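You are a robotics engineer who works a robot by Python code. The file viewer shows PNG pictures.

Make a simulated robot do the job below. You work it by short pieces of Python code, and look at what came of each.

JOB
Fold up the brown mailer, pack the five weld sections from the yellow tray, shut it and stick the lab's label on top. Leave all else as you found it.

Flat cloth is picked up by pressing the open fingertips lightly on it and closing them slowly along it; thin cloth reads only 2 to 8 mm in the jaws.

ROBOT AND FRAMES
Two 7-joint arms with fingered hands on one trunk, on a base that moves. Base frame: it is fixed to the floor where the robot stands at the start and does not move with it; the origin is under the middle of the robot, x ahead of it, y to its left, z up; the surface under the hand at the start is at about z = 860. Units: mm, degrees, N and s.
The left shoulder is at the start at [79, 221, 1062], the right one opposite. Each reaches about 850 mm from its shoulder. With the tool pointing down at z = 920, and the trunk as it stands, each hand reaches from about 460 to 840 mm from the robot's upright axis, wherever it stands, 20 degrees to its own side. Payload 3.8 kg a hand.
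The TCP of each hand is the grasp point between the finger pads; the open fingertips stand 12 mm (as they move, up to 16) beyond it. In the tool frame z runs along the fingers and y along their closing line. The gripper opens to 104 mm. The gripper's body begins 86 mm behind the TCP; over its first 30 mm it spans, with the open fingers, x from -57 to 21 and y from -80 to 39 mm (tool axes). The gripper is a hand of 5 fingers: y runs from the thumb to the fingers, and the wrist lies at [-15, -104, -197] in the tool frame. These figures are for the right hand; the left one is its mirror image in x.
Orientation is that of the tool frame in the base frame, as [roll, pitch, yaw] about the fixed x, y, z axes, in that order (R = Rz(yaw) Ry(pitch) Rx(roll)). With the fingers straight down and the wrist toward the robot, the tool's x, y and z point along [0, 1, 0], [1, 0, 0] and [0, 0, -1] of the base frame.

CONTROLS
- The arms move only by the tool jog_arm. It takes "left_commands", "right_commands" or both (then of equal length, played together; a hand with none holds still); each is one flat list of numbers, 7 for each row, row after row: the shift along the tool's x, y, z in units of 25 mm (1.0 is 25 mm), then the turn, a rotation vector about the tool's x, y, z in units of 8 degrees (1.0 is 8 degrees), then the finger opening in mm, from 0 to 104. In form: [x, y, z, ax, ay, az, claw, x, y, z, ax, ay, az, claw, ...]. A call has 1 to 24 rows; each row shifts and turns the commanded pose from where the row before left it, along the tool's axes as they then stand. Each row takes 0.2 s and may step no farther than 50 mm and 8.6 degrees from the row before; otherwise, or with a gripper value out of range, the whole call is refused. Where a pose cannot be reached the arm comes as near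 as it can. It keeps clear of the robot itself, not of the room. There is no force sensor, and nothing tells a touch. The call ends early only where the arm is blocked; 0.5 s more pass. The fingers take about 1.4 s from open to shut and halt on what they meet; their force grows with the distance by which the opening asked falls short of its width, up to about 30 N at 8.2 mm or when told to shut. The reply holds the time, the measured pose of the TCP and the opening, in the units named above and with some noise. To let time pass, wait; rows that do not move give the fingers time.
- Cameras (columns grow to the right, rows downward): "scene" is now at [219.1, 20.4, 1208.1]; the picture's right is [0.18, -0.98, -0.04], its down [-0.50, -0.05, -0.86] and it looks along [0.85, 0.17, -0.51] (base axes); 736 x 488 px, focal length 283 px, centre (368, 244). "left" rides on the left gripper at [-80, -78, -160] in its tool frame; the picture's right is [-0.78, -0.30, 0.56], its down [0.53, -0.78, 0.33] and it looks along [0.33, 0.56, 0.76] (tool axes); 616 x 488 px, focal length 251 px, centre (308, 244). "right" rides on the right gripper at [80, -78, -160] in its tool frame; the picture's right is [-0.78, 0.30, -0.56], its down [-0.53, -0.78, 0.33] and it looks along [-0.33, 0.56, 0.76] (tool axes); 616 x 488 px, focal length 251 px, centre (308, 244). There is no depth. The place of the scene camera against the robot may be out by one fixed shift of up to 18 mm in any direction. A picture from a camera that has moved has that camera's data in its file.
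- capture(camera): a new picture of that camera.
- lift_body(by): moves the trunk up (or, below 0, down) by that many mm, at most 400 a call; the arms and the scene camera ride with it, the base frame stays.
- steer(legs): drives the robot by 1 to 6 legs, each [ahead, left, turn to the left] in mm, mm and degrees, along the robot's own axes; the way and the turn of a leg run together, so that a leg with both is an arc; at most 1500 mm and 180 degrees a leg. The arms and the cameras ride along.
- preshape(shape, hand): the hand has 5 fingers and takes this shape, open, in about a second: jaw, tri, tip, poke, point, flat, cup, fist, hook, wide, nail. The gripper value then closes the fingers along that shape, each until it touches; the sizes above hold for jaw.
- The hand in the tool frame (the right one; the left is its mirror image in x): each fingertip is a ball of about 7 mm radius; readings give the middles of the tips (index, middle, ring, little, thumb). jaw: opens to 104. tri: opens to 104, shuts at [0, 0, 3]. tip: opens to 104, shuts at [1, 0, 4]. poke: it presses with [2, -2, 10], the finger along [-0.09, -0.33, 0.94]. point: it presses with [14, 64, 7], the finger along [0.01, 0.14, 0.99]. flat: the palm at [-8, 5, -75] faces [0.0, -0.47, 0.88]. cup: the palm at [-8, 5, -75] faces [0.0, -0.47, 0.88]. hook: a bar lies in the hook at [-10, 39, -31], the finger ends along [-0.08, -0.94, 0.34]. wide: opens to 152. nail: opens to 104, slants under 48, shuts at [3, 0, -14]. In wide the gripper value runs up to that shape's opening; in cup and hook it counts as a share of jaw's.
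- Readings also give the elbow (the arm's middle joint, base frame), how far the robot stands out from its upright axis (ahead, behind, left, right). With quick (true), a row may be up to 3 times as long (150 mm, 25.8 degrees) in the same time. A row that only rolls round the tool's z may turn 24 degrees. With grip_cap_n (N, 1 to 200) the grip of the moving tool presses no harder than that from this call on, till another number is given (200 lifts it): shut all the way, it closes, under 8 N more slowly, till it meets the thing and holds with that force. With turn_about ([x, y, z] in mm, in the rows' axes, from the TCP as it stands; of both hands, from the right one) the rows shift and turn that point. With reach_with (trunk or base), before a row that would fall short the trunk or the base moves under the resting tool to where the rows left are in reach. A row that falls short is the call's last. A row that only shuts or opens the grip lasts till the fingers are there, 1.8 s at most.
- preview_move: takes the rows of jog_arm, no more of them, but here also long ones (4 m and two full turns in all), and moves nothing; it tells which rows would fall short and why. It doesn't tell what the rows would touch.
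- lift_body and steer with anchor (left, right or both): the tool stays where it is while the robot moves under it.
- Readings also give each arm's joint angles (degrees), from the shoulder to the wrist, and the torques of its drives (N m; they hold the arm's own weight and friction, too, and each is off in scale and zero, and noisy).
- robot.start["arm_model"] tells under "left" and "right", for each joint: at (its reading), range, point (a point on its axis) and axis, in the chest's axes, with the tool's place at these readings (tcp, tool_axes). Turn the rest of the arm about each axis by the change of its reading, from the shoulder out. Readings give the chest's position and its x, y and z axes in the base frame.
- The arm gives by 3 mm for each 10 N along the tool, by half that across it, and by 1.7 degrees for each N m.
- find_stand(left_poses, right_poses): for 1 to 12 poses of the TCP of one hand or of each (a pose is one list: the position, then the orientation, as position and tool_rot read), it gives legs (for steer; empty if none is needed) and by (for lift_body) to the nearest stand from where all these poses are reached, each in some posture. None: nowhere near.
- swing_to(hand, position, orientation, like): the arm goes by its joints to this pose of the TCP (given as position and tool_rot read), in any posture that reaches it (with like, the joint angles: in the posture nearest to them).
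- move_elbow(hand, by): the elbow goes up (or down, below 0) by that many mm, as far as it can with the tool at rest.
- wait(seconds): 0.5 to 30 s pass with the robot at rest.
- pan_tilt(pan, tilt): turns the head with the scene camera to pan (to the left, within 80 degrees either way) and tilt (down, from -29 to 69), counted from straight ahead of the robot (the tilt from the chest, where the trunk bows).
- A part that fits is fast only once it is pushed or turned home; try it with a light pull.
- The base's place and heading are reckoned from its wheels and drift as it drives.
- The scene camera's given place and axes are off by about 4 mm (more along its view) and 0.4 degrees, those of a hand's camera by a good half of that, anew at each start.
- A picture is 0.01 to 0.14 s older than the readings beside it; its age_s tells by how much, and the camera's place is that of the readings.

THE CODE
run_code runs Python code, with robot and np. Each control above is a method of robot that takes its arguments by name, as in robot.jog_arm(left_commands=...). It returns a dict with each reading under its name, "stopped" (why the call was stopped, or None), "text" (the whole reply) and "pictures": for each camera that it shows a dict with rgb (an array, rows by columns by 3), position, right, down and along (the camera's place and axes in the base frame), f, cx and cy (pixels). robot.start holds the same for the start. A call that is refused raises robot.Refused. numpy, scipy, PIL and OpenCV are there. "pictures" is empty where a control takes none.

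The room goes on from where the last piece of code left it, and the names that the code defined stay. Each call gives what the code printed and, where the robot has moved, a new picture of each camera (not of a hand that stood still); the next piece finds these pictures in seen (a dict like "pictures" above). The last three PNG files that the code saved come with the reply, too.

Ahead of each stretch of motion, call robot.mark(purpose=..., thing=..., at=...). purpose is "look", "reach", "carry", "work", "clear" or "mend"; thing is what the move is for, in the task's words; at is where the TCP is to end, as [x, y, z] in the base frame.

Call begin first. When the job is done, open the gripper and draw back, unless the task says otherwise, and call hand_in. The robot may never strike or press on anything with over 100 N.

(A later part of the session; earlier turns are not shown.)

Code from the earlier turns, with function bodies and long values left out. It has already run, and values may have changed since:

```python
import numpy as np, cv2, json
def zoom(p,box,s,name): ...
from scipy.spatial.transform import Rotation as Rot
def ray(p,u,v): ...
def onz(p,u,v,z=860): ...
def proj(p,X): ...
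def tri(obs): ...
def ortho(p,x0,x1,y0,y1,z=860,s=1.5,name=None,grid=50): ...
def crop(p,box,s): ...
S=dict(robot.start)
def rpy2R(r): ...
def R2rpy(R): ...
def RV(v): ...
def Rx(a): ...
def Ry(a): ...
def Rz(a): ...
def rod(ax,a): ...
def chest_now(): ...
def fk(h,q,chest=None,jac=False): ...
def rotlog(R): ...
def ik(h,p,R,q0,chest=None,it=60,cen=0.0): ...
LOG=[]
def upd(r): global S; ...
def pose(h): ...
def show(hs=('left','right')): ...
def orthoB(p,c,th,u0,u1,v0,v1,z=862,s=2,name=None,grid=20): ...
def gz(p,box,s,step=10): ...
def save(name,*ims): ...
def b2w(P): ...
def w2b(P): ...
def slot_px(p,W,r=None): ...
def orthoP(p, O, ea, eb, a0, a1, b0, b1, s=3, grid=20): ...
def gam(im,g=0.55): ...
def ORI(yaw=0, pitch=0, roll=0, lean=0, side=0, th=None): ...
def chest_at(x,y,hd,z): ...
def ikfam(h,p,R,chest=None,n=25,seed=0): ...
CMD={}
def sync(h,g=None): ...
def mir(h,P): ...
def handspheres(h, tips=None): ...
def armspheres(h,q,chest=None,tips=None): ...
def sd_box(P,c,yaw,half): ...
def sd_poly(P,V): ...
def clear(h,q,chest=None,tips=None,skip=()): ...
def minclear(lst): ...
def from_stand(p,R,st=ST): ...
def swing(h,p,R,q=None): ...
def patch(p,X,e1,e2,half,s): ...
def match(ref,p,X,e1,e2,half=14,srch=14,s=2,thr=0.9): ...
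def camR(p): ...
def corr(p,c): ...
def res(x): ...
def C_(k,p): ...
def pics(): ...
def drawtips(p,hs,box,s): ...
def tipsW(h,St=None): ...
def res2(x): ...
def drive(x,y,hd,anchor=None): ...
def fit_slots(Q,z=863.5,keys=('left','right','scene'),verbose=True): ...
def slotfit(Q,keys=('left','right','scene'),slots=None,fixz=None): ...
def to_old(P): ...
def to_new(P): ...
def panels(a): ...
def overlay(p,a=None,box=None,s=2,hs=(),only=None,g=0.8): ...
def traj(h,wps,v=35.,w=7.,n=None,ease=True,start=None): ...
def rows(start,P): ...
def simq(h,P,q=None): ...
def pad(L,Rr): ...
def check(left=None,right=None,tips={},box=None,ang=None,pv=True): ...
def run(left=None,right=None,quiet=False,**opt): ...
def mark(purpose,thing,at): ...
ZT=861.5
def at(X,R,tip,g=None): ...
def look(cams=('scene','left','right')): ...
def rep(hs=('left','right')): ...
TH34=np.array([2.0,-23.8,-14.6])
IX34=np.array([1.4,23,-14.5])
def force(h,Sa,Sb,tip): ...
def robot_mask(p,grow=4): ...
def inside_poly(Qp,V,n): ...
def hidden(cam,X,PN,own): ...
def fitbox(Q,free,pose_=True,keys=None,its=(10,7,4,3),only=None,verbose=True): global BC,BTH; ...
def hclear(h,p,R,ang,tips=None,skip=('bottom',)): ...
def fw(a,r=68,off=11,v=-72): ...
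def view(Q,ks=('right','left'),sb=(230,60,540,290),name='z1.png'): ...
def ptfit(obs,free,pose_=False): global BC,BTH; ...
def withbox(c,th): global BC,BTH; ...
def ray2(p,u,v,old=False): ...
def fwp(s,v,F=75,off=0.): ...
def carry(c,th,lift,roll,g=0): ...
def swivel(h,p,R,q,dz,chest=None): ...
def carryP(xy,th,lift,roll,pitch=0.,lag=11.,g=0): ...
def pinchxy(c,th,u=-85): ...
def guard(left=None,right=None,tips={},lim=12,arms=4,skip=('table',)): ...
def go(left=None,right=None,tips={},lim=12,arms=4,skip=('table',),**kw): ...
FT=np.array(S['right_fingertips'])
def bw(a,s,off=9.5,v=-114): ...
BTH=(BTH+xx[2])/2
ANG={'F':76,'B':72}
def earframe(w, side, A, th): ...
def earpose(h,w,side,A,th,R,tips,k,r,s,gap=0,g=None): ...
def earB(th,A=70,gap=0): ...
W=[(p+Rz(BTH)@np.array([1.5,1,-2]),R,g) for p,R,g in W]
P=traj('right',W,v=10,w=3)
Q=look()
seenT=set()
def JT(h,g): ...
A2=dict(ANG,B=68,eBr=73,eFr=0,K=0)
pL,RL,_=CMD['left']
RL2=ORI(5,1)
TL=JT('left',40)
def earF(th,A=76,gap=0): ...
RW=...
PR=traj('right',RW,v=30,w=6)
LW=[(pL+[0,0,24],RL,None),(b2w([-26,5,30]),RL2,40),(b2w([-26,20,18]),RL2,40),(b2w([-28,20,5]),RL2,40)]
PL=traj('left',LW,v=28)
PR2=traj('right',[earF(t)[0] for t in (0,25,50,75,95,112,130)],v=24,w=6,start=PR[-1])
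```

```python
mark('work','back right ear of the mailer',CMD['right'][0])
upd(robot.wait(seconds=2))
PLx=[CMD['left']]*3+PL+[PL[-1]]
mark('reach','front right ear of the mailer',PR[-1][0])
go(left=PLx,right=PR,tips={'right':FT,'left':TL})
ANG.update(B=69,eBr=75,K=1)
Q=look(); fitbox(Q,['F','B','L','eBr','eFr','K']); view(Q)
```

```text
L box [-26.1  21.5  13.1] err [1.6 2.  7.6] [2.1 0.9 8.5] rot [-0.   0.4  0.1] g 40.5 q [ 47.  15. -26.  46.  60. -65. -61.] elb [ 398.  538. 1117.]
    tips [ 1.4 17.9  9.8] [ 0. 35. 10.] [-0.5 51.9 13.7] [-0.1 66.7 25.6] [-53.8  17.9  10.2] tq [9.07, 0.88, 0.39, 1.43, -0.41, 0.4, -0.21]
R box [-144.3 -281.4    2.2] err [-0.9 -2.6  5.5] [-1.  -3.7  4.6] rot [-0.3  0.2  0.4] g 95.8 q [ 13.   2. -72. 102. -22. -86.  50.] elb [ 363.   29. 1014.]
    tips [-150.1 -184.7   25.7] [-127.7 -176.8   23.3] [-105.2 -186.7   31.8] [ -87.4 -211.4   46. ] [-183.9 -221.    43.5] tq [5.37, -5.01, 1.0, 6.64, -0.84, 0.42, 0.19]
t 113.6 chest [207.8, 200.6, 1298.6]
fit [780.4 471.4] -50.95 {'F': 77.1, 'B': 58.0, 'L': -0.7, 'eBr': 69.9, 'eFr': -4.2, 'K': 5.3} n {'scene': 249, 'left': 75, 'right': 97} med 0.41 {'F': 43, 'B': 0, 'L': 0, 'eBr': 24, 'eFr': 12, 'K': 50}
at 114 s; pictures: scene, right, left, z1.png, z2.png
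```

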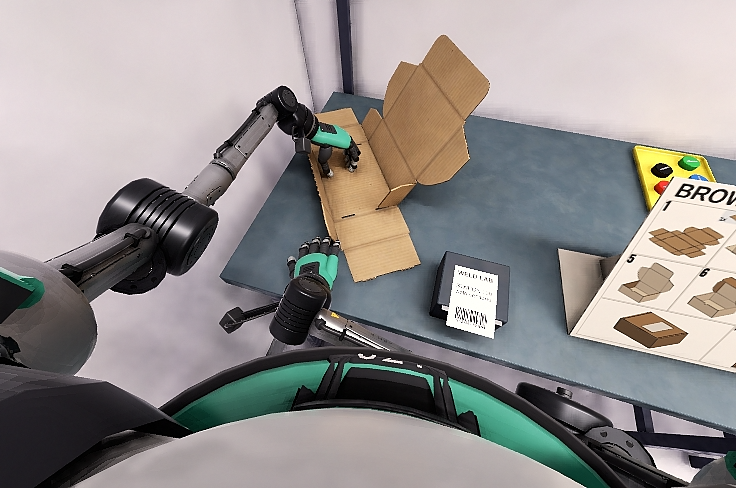

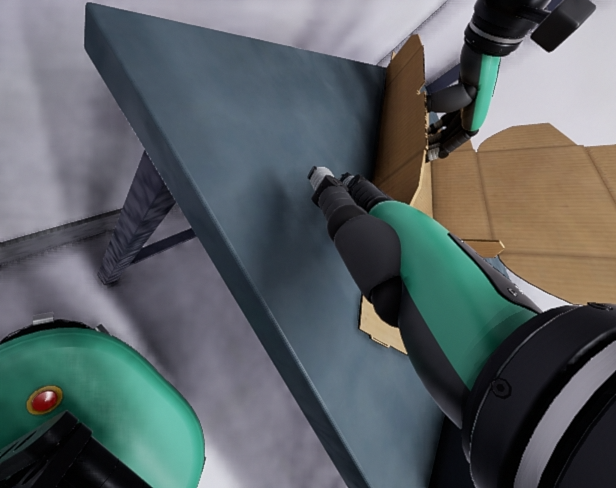

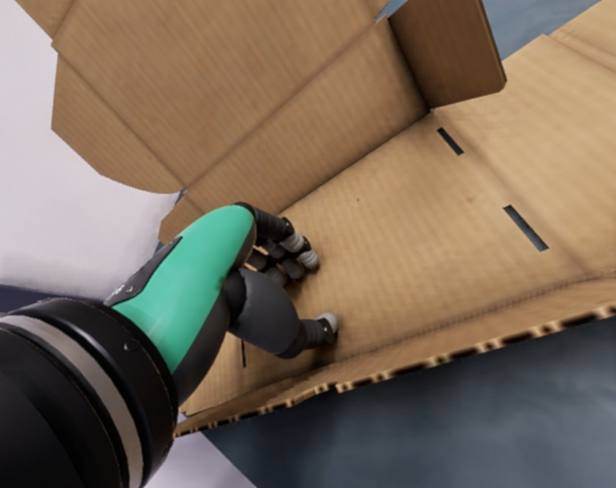

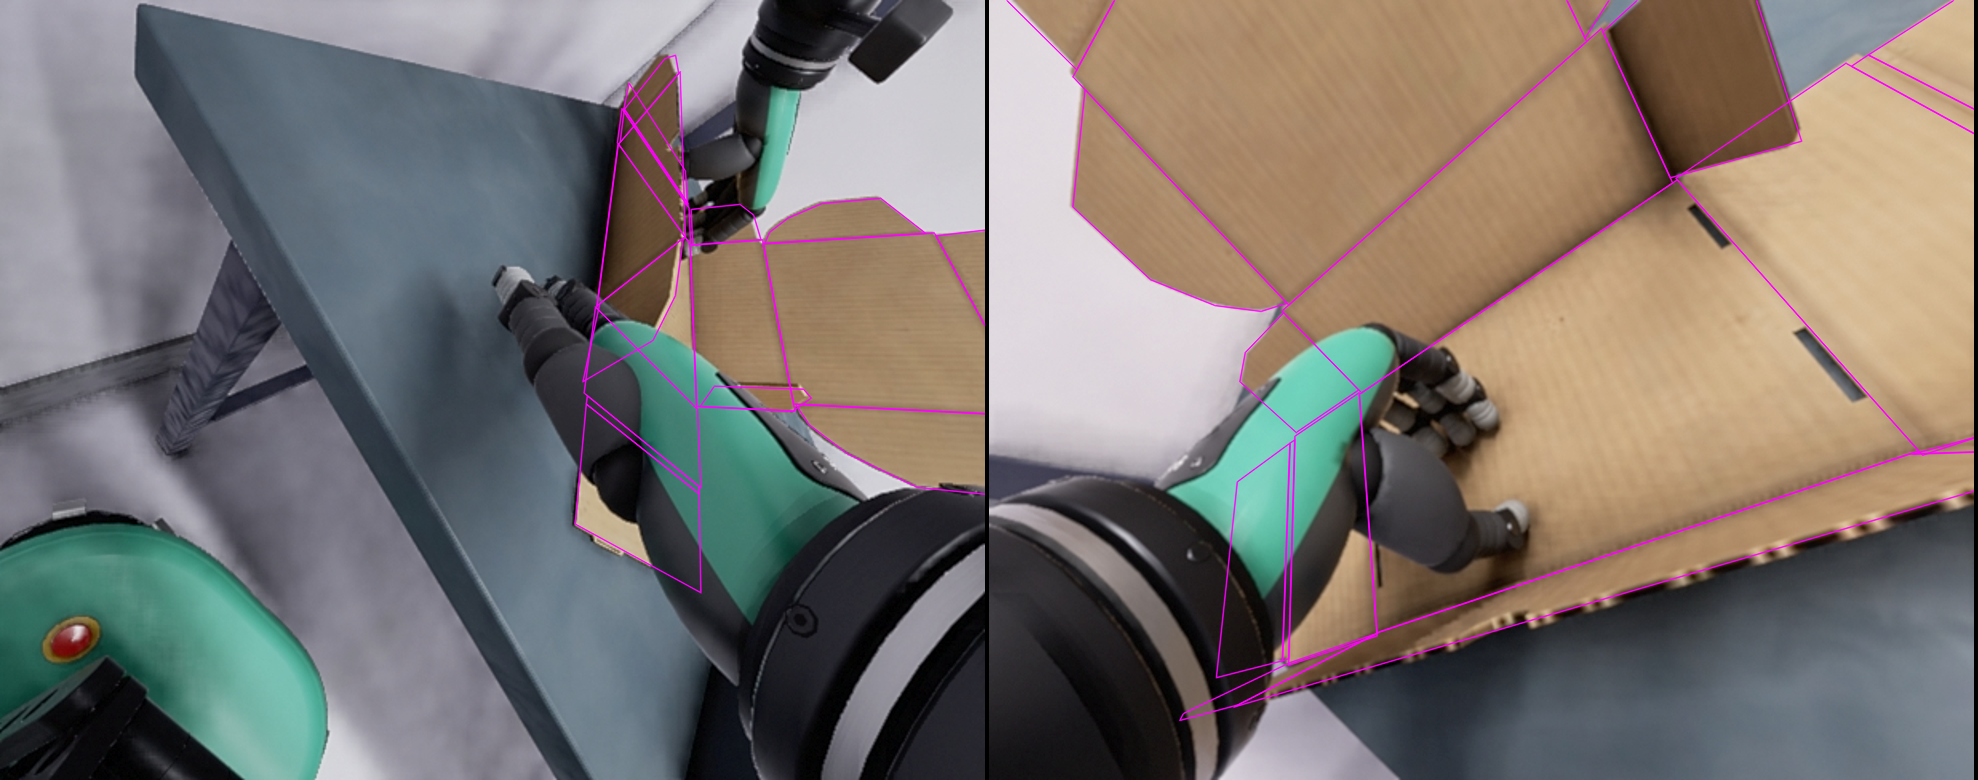

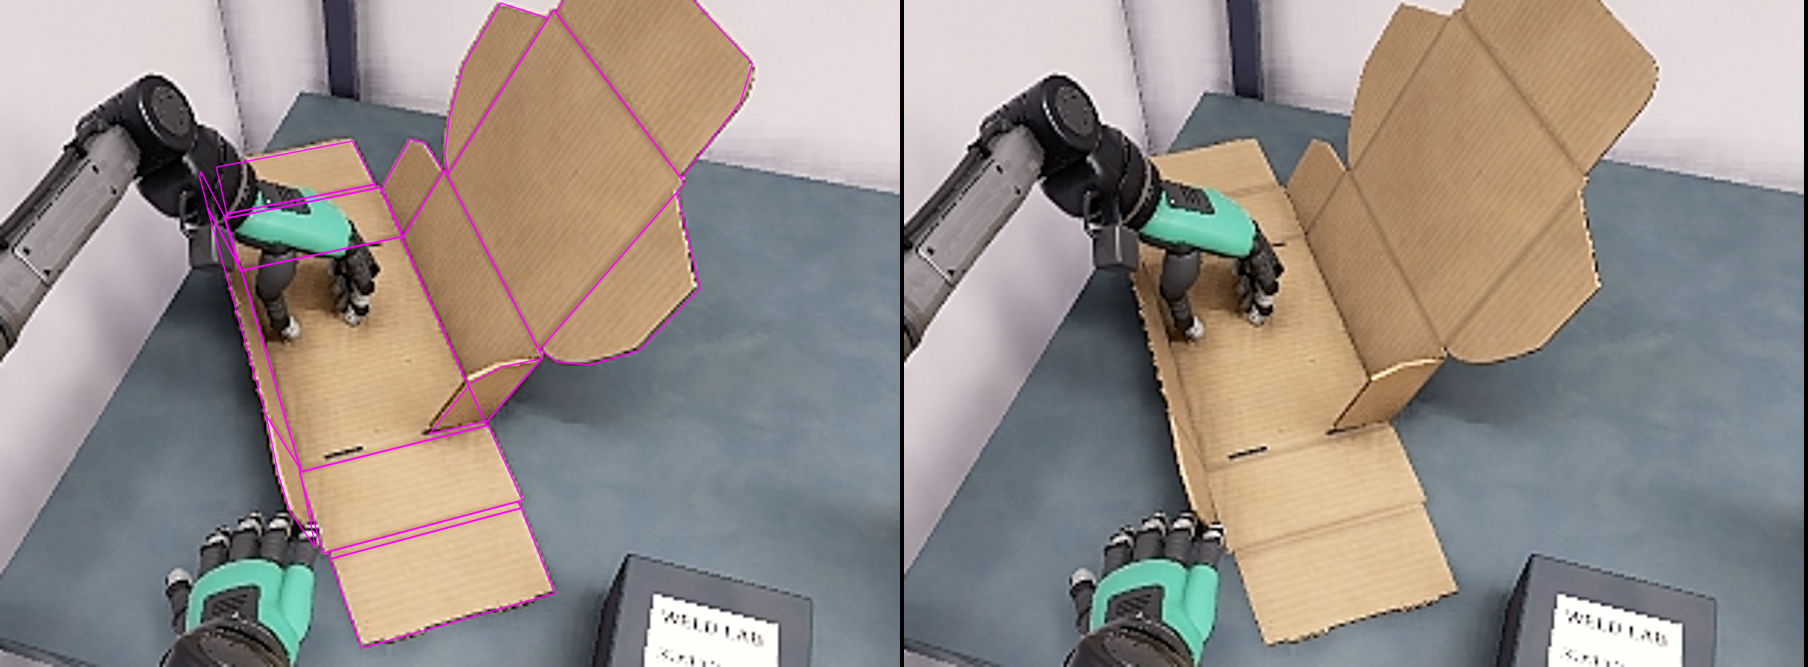

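```python
def sync2(h,g=None):
    p,R=pose(h); pf,Rf=fk(h,S[h+'_joint angles'])[:2]
    CMD[h]=((p+pf)/2,R,CMD[h][2] if g is None else g)
sync2('right')
ANG.update(K=3)
P=traj('right',[earF(t,80)[0] for t in (0,25,50,75,95,112,126)],v=22,w=6)
check(right=P,tips={'right':FT},pv=False)
for i,(p,R,g) in enumerate(P): print(i,w2b(p+R@FT[1]),{k:v for k,v in hclear('right',p,R,ANG,FT,skip=()).items() if k!='eFr'})
mark('work','front right ear of the mailer',P[-1][0])
go(right=P,tips={'right':FT})
ANG['eFr']=126
Q=look(); fitbox(Q,['F','B','L','eBr','eFr','K']); view(Q)
```

```text
right 10 rows; ikerr 0.0 margin [ 79.  26.  75.  36. 142.  26. 122.] q end [ 31.   7. -60.  96.   6. -87.  17.] elbow [ 456.   24. 1051.]
    {'table': (15, 'f0', 0), 'printer': (79, 'upper', 9), 'label': (74, 'fore', 6), 'card': (144, 'upper', 8), 'wall': (254, 'cam', 0)}
    arms apart (65, 'upper', 'cam', 0)
0 [-116.6 -174.4   23.6] {}
1 [ -98.8 -176.3   25.4] {'Sr': (23, 'f1')}
2 [ -81.1 -178.8   29.1] {'Sr': (21, 'f1')}
3 [ -63.6 -172.3   31.9] {'Sr': (21, 'f0')}
4 [ -48.9 -162.6   34.2] {'Sr': (23, 'f0')}
5 [ -37.7 -151.4   35.9] {'Sr': (24, 'f0')}
6 [ -30.7 -136.9   37.1] {'eBr': (21, 'f3')}
7 [ -26.5 -121.3   37.6] {'eBr': (13, 'f3')}
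8 [ -30.2 -102.9   36.7] {}
9 [-34.3 -93.8  35.9] {'bottom': (25, 'f0')}
L box [-25.7  18.9  14.7] err [2.1 1.4 9. ] [ 2.1  0.1 10.4] rot [-0.1  0.5  0.1] g 39.5 q [ 46.  15. -26.  46.  60. -65. -61.] elb [ 398.  538. 1117.]
    tips [ 1.8 15.3 11.3] [ 0.4 32.5 11.5] [-0.2 49.4 15.2] [ 0.3 64.2 27.1] [-53.6  15.8  11.5] tq [9.84, 1.78, 0.69, 1.13, -0.74, 0.61, -0.27]
R box [ -15.4 -200.6   35.5] err [ 0.2  0.1 -2.8] [ 0.4 -0.6 -0.1] rot [ 0.1  0.4 -0.1] g 95.8 q [ 30.   7. -60.  96.   6. -86.  17.] elb [ 456.   23. 1053.]
    tips [ -54.4 -108.6   34.9] [-32.5 -94.1  34.1] [-12.6 -94.6  48. ] [   8.4 -109.3   69.7] [ -78.5 -150.3   56.3] tq [11.72, -2.73, 3.6, 5.68, -0.49, 0.53, 0.13]
t 116.7 chest [207.7, 200.8, 1300.8]
fit [777.7 470.6] -51.12 {'F': 77.1, 'B': 59.4, 'L': -2.0, 'eBr': 81.6, 'eFr': 125.8, 'K': 2.3} n {'scene': 211, 'left': 73, 'right': 130} med 0.65 {'F': 38, 'B': 0, 'L': 0, 'eBr': 7, 'eFr': 10, 'K': 49}
at 117 s; pictures: scene, right, z1.png, z2.png
```

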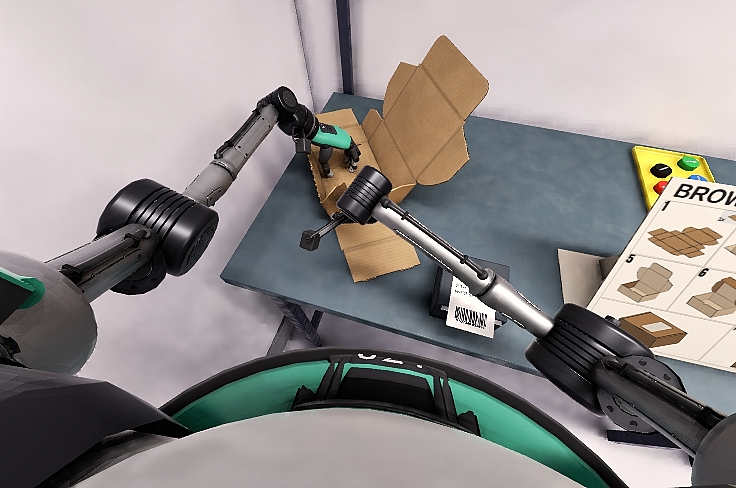

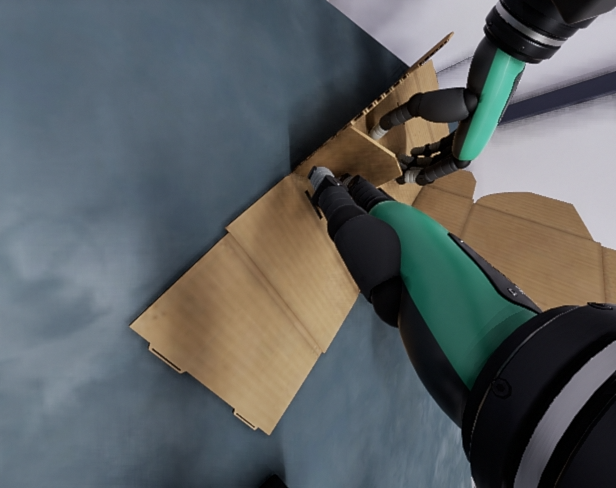

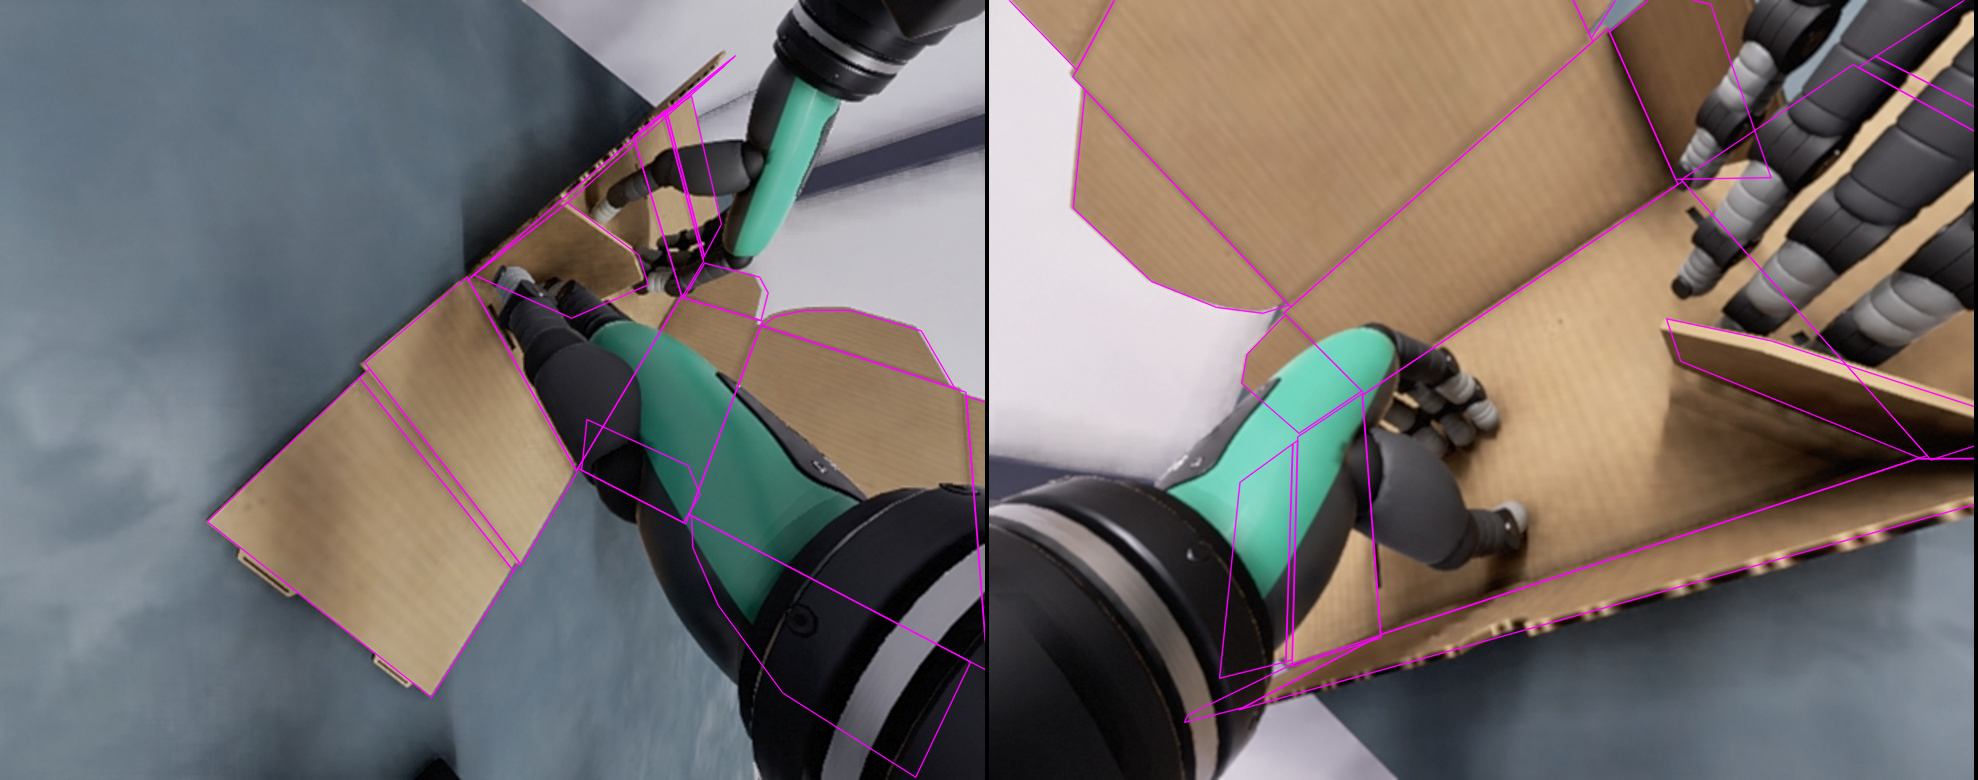

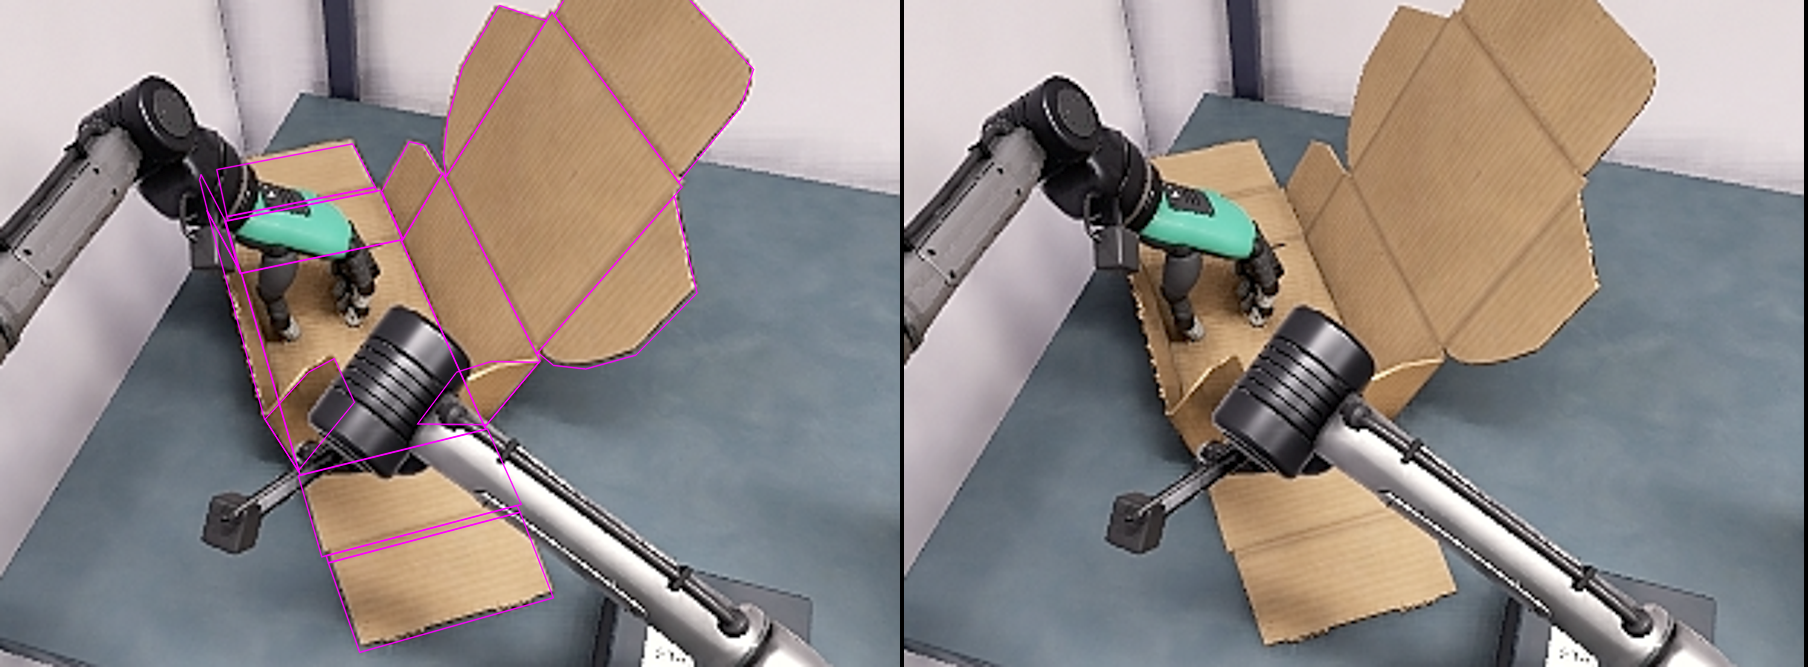

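```python
for l in LOG:
    if 16<l['t']<60:
        p=np.array(l['right_position']); R=Rot.from_euler('xyz',l['right_tool_rot'],degrees=True).as_matrix(); T=np.array(l['right_fingertips'])
        print(l['t'],'thumb',(p+R@T[4]-[0,0,ZT]).round(1),'idx',(p+R@T[0]-[0,0,ZT]).round(1),'pitch %.1f'%np.degrees(np.arcsin(R[2,1])),'g',l['right_grip_width'])
NT=np.array([IX34,[-8,-4,-47],[-24,-7,-55],[-38,-8,-62],TH34])
NO=np.array([[0,57,2],[-8,-4,-47],[-24,-7,-55],[-38,-8,-62],[0,-60,2]],float)
def wingpt(a,rho,u=0,off=8.5,side=-1):
    a=np.radians(a); y=-rho*np.cos(a)-off*np.sin(a); z=1.5+rho*np.sin(a)-off*np.cos(a)
    return (u,side*(122.5-y),z)
W=[earF(110,78)[0],at((-20,-165,60),ORI(98,-4,lean=8),FT[1]),at((-10,-205,100),ORI(92,4),FT[1])]
P=traj('right',W,v=32,w=7)
check(right=P,tips={'right':FT},pv=False)
print(w2b(P[-1][0]))
R8=ORI(90,8)
P2=traj('right',[at((-10,-306,25),R8,TH34,34),at((-10,-300,3.5),R8,TH34,34),at((-10,-286,3.5),R8,TH34,34)]+[at(wingpt(a,154,-10),ORI(90,18),TH34,34) for a in (10,30,50,70,80)],start=P[-1])
check(right=P2,tips={'right':NT},pv=False)
```

```text
17.1 thumb [591.1 281.2  29.4] idx [631.  299.1  37.2] pitch 9.9 g 33.8
18.8 thumb [600.  283.    7.7] idx [644.3 300.8  19.1] pitch 14.0 g 34.1
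20.1 thumb [604.3 286.2   6.5] idx [650.4 302.9  18.1] pitch 13.8 g 34.2
22.3 thumb [612.3 285.9  30.2] idx [656.8 303.1  41.3] pitch 13.9 g 34.0
24.0 thumb [578.7 359.9   6.4] idx [620.9 383.5  11.7] pitch 8.1 g 34.2
24.9 thumb [584.  363.2   7.6] idx [626.9 387.1  13.7] pitch 8.1 g 34.2
26.0 thumb [589.2 364.6   6.2] idx [632.9 389.1  12.8] pitch 7.9 g 35.0
27.4 thumb [594.1 362.5  17. ] idx [636.5 387.6  29.5] pitch 14.9 g 34.4
29.2 thumb [618.2 371.3  61. ] idx [658.8 391.3  77.7] pitch 22.0 g 33.3
30.9 thumb [605.8 283.3  40.4] idx [648.  304.7  52.3] pitch 15.2 g 33.8
34.6 thumb [722.6 296.1  71.2] idx [765.  317.9  80. ] pitch 12.6 g 34.0
37.1 thumb [686.6 282.1  63.3] idx [728.  304.7  72.6] pitch 12.3 g 34.1
38.1 thumb [668.9 274.8  47.8] idx [712.2 296.9  57.4] pitch 12.3 g 33.7
39.7 thumb [744.1 293.4  67.3] idx [786.8 315.3  76. ] pitch 12.2 g 34.4
46.7 thumb [743.1 293.2  66.8] idx [786.  315.3  76.4] pitch 12.2 g 33.9
48.1 thumb [686.  267.6  50.8] idx [728.2 290.9  60.1] pitch 12.3 g 33.9
51.2 thumb [773.  298.5  50.1] idx [815.8 320.5  58.7] pitch 12.2 g 34.7
53.1 thumb [774.9 300.6  47.4] idx [820.8 324.3  57. ] pitch 12.2 g 36.2
54.8 thumb [705.  265.4  56.7] idx [747.  288.   67.2] pitch 12.3 g 33.4
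58.7 thumb [685.4  84.6 234.9] idx [775.7 154.1 261.6] pitch 13.2 g 100.1
59.6 thumb [734.4 182.4 306.5] idx [791.1 181.5 291. ] pitch 13.2 g 0.2
right 6 rows; ikerr 0.0 margin [ 73.  31.  87.  12. 160.  28. 136.] q end [  7.  29. -54. 132.  -1. -77.  36.] elbow [ 373. -108. 1036.]
    {'table': (29, 'f0', 0), 'printer': (82, 'upper', 0), 'label': (77, 'fore', 0), 'card': (147, 'upper', 0), 'wall': (299, 'thumb', 0)}
    arms apart (99, 'upper', 'cam', 0)
[ -16.5 -309.6   73.6]
right 14 rows; ikerr 0.0 margin [ 70.  35.  92.  12. 147.  39. 127.] q end [ 27.  12. -50. 109.   1. -68.  33.] elbow [ 449.   -7. 1047.]
    {'table': (-2, 'thumb', 5), 'printer': (36, 'palm', 5), 'label': (52, 'palm', 5), 'card': (139, 'upper', 13), 'wall': (316, 'f0', 13)}
    arms apart (64, 'cam', 'f0', 13)
at 117 s; pictures: none, as the robot has not moved
```

```python
O,es,d,n=earframe('F',-1,77,130)
p,R,g=CMD['right']; P=traj('right',[(p+Rz(BTH)@n*7.5,R,g)],n=2)
mark('work','front right ear of the mailer',P[-1][0])
go(right=P,tips={'right':FT},quiet=True); upd(robot.wait(seconds=2.5))
ANG.update(eFr=134,eBr=70)
Q=look(); fitbox(Q,['F','B','L','eFr','K'])
W=[earF(110,78)[0],at((-22,-165,60),ORI(98,-4,lean=8),FT[1]),at((-5,-190,95),ORI(90,6),FT[1])]
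P=traj('right',W,v=32,w=7)
check(right=P,tips={'right':FT})
for i,(p,R,g) in enumerate(P): print(i,w2b(p+R@FT[1]),hclear('right',p,R,dict(ANG,eFr=68),FT,skip=()))
```

```text
fit [778.7 469.7] -51.01 {'F': 73.8, 'B': 58.9, 'L': -1.1, 'eBr': 70, 'eFr': 132.3, 'K': 6.0} n {'scene': 208, 'left': 65, 'right': 138} med 0.59 {'F': 51, 'B': 0, 'L': 0, 'eFr': 4, 'K': 47}
right 6 rows; ikerr 0.0 margin [ 73.  32.  87.  15. 160.  28. 134.] q end [  7.  27. -54. 129.  -4. -74.  38.] elbow [ 373. -103. 1033.]
    {'table': (29, 'f0', 0), 'printer': (83, 'palm', 5), 'label': (77, 'fore', 0), 'card': (146, 'upper', 0), 'wall': (303, 'thumb', 0)}
    arms apart (101, 'upper', 'cam', 0)
    preview: every row is in reach | right fingertips at the last pose, as now bent (base frame): [[607.0, 364.0, 959.0], [626.0, 350.0, 949.0], [636.0, 330.0, 959.0], [632.0, 299.0, 969.0], [556.0, 359.0, 978.0]]
0 [ -29.9 -105.2   38. ] {'eFr': (-8, 'f1'), 'eBr': (25, 'f3')}
1 [ -29.2 -132.7   46. ] {'eFr': (-5, 'f1'), 'eBr': (18, 'f3')}
2 [ -22.5 -162.9   58.6] {'eFr': (8, 'f1')}
3 [ -15.9 -177.    73.3] {'eFr': (24, 'f1')}
4 [  -8.7 -187.4   88. ] {}
5 [  -5. -190.   95.] {}
at 120 s; pictures: scene, right
```

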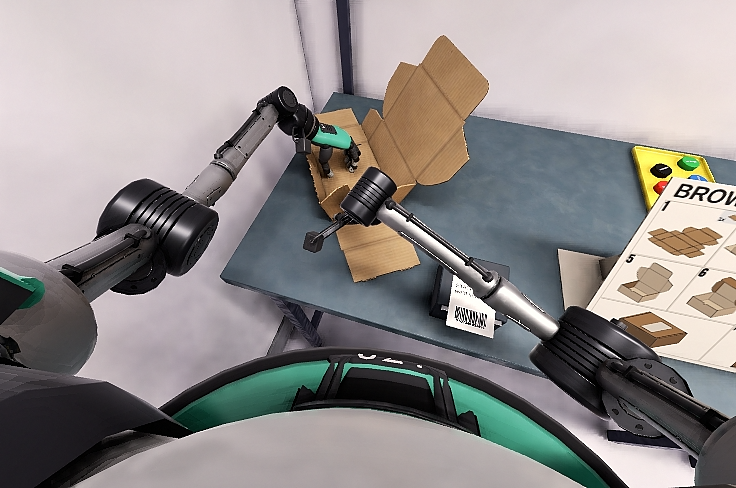

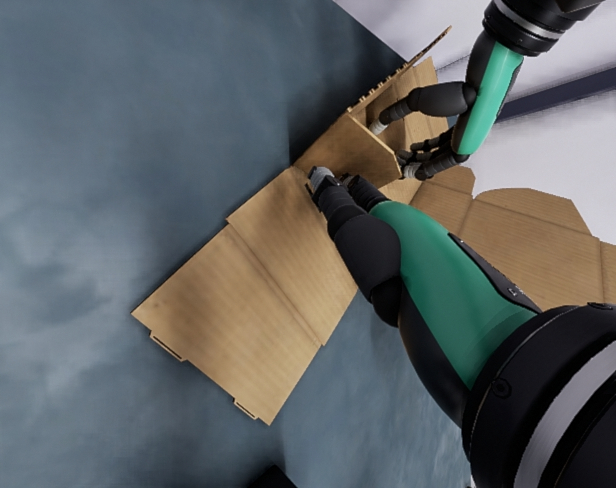

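```python
Wn=at((-10,-303,22),R8,TH34,34)
mark('reach','right side wall of the mailer',Wn[0])
r=go(right=P,tips={'right':FT},quiet=True)
upd(robot.preshape(shape='nail',hand='right')); sync2('right',104.)
P=traj('right',[Wn],v=25)
check(right=P,tips={'right':NT},pv=False)
go(right=P,tips={'right':NT})
ANG.update(eFr=68,F=77)
Q=look(); fitbox(Q,['F','B','L','eFr','eBr','K']); view(Q)
```

```text
right 6 rows; ikerr 0.0 margin [ 72.  51.  92.  15. 157.  42. 131.] q end [  6.  28. -55. 120.  -7. -63.  41.] elbow [ 369. -107. 1030.]
    {'table': (16, 'thumb', 5), 'printer': (42, 'palm', 5), 'label': (55, 'palm', 5), 'card': (192, 'fore', 5), 'wall': (395, 'f0', 5)}
    arms apart (157, 'upper', 'cam', 0)
L box [-26.3  21.8  12.5] err [2.1 1.5 8.7] [1.6 1.1 6.2] rot [-0.   0.4  0.1] g 40.6 q [ 46.  15. -26.  46.  60. -65. -61.] elb [ 394.  538. 1114.]
    tips [ 1.3 18.3  9.2] [-0.2 35.4  9.4] [-0.8 52.4 13.1] [-0.3 67.2 25. ] [-54.2  18.7   9.3] tq [9.99, 2.18, 0.54, 1.34, -0.71, 0.51, -0.26]
R box [  -7.5 -277.5    9.7] err [ 1.1  0.1 -0.6] [-0.1 -0.3 -1.8] rot [-0.2  0.1  0. ] g 33.1 q [  6.  28. -55. 120.  -7. -63.  40.] elb [ 370. -104. 1031.]
    tips [  -9.3 -256.    25.9] [   1.7 -288.2   55.7] [  17.9 -292.5   63.4] [  28.4 -294.4   70.1] [  -9.3 -304.5   21.5] tq [5.7, 0.99, 2.46, 6.51, -0.42, 0.52, 0.11]
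t 125.4 chest [208.7, 200.9, 1297.1]
fit [779.6 472. ] -51.02 {'F': 73.1, 'B': 58.7, 'L': -0.9, 'eBr': 70.3, 'eFr': 62.9, 'K': -0.0} n {'scene': 223, 'left': 78, 'right': 164} med 0.71 {'F': 53, 'B': 0, 'L': 0, 'eFr': 2, 'eBr': 27, 'K': 58}
at 125 s; pictures: scene, right, z1.png, z2.png
```

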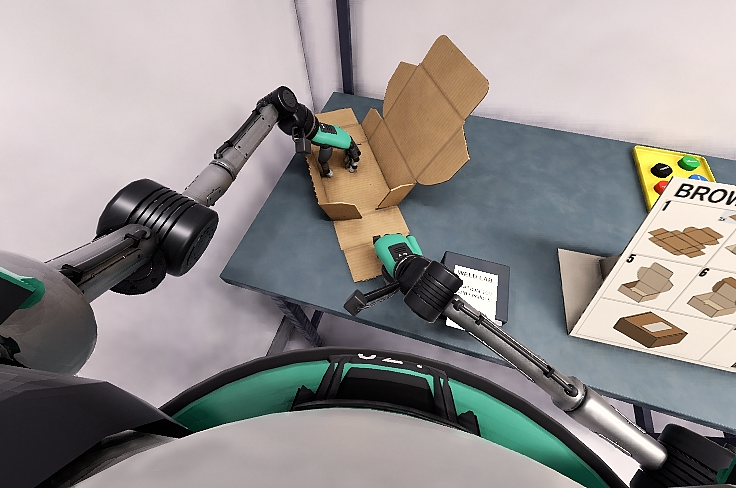

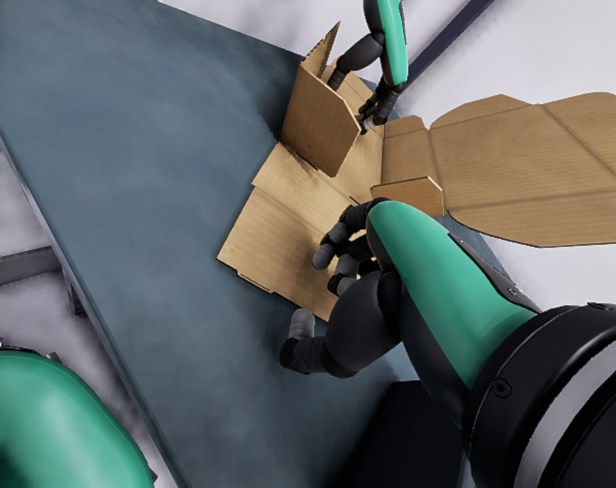

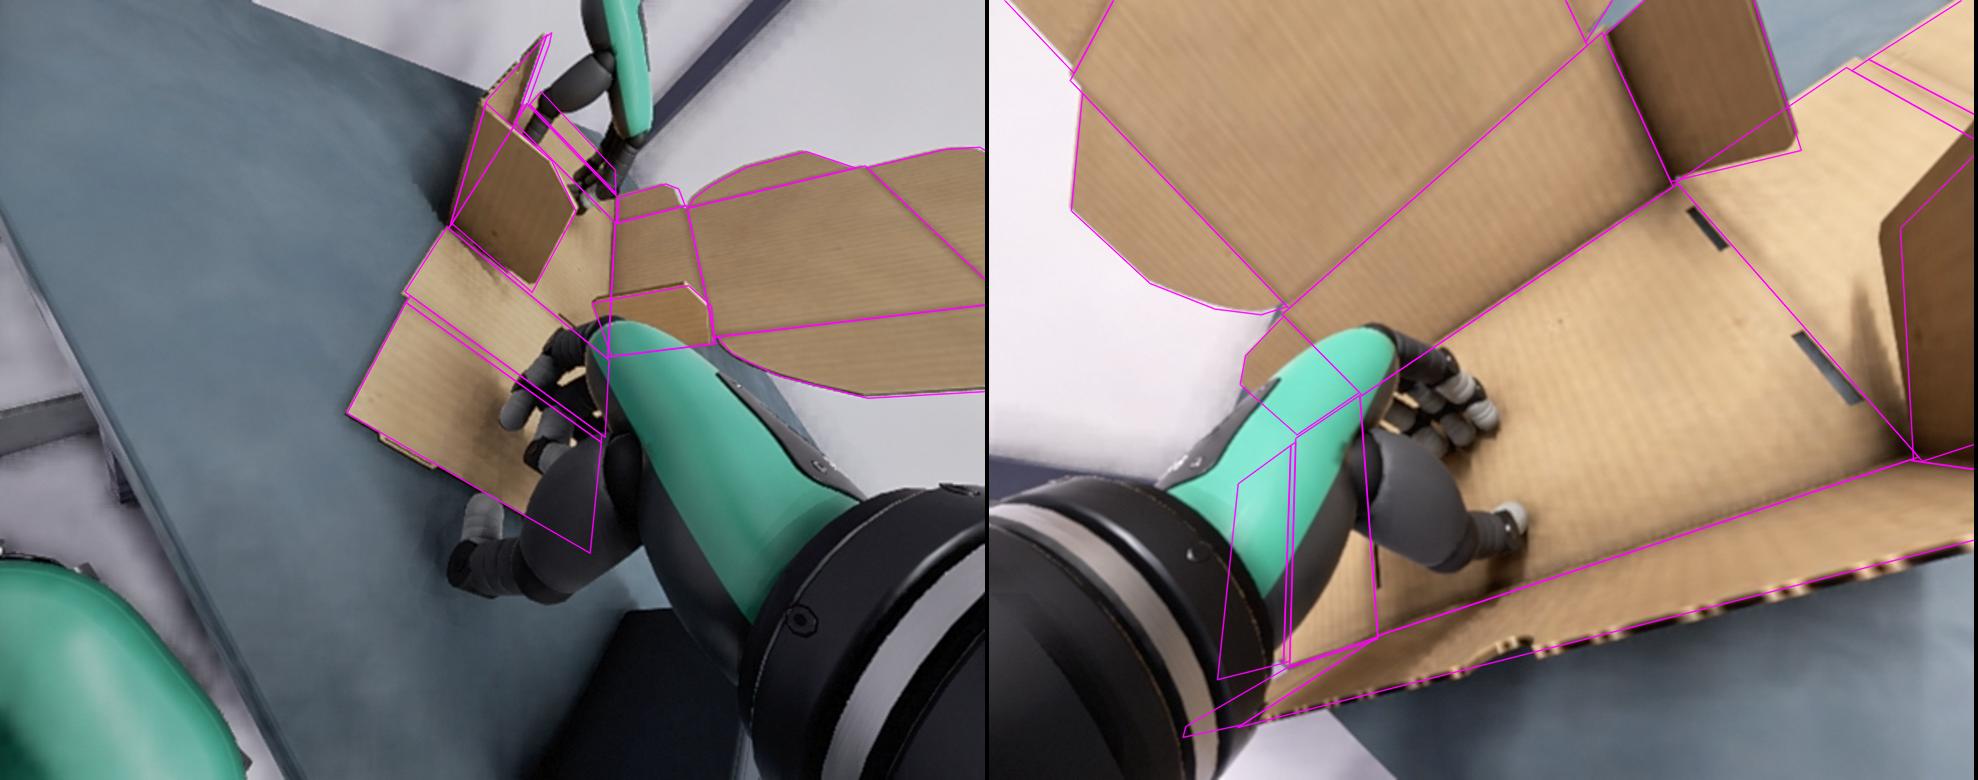

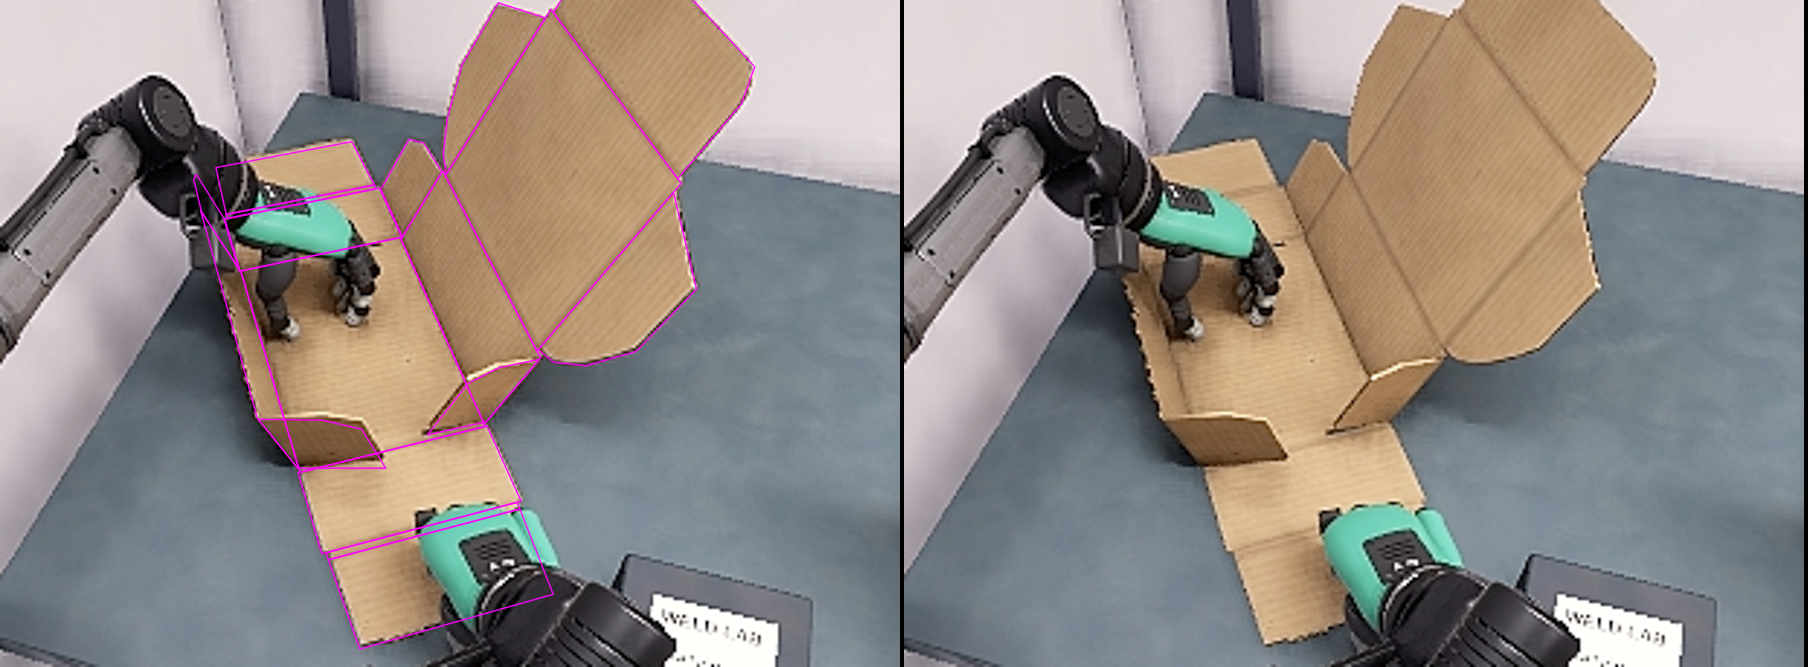

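```python
ANG.update(eFr=66)
Sa=dict(S)
P=traj('right',[at((-12,-301,10),R8,TH34,34),at((-12,-298,3.5),R8,TH34,34)],n=3)
P+=traj('right',[at((-12,-286,3.5),R8,TH34,34)],n=4,start=P[-1],ease=False)
mark('work','right side wall of the mailer',P[-1][0])
go(right=P,tips={'right':NT})
print(force('right',S,Sa,TH34)[0])
Q=look(); fitbox(Q,['F','B'],its=(4,3)); 
save('z1.png',gam(crop(Q['right'],(200,200,400,400),4.5),.6),overlay(Q['right'],box=(200,200,400,400),s=4.5))
```

```text
L box [-25.7  19.5  14. ] err [1.4 1.3 9. ] [1.2 1.1 9. ] rot [ 0.1  0.3 -0.2] g 38.6 q [ 46.  15. -26.  46.  60. -65. -61.] elb [ 396.  540. 1116.]
    tips [ 1.9 15.9 10.7] [ 0.9 34.2 10.8] [ 0.  50.  14.7] [ 0.5 64.7 26.6] [-52.8  18.1  10.5] tq [9.55, 1.35, 0.33, 1.55, -0.41, 0.19, -0.06]
R box [ -10.6 -263.3   -5.4] err [-1.  -3.2  1.8] [-0.2 -2.7  2.7] rot [-0.4  0.1  0. ] g 34.7 q [  8.  25. -55. 114.  -7. -61.  40.] elb [ 372.  -89. 1028.]
    tips [ -13.1 -241.6   11.6] [  -1.4 -273.8   40.7] [  14.8 -278.1   48.4] [  25.3 -280.    55.1] [ -12.5 -291.6    5.6] tq [7.44, -0.07, 2.91, 4.22, -0.69, 0.94, 0.11]
t 127.3 chest [207.6, 200.4, 1298.8]
[ 0.8 -7.7  6.9]
fit [781.3 473.2] -50.95 {'F': 73.4, 'B': 58.1, 'L': -0.9, 'eBr': 70.3, 'eFr': 66, 'K': -0.0} n {'scene': 220, 'left': 78, 'right': 150} med 0.61 {'F': 47, 'B': 0}
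at 127 s; pictures: scene, right, z1.png
```

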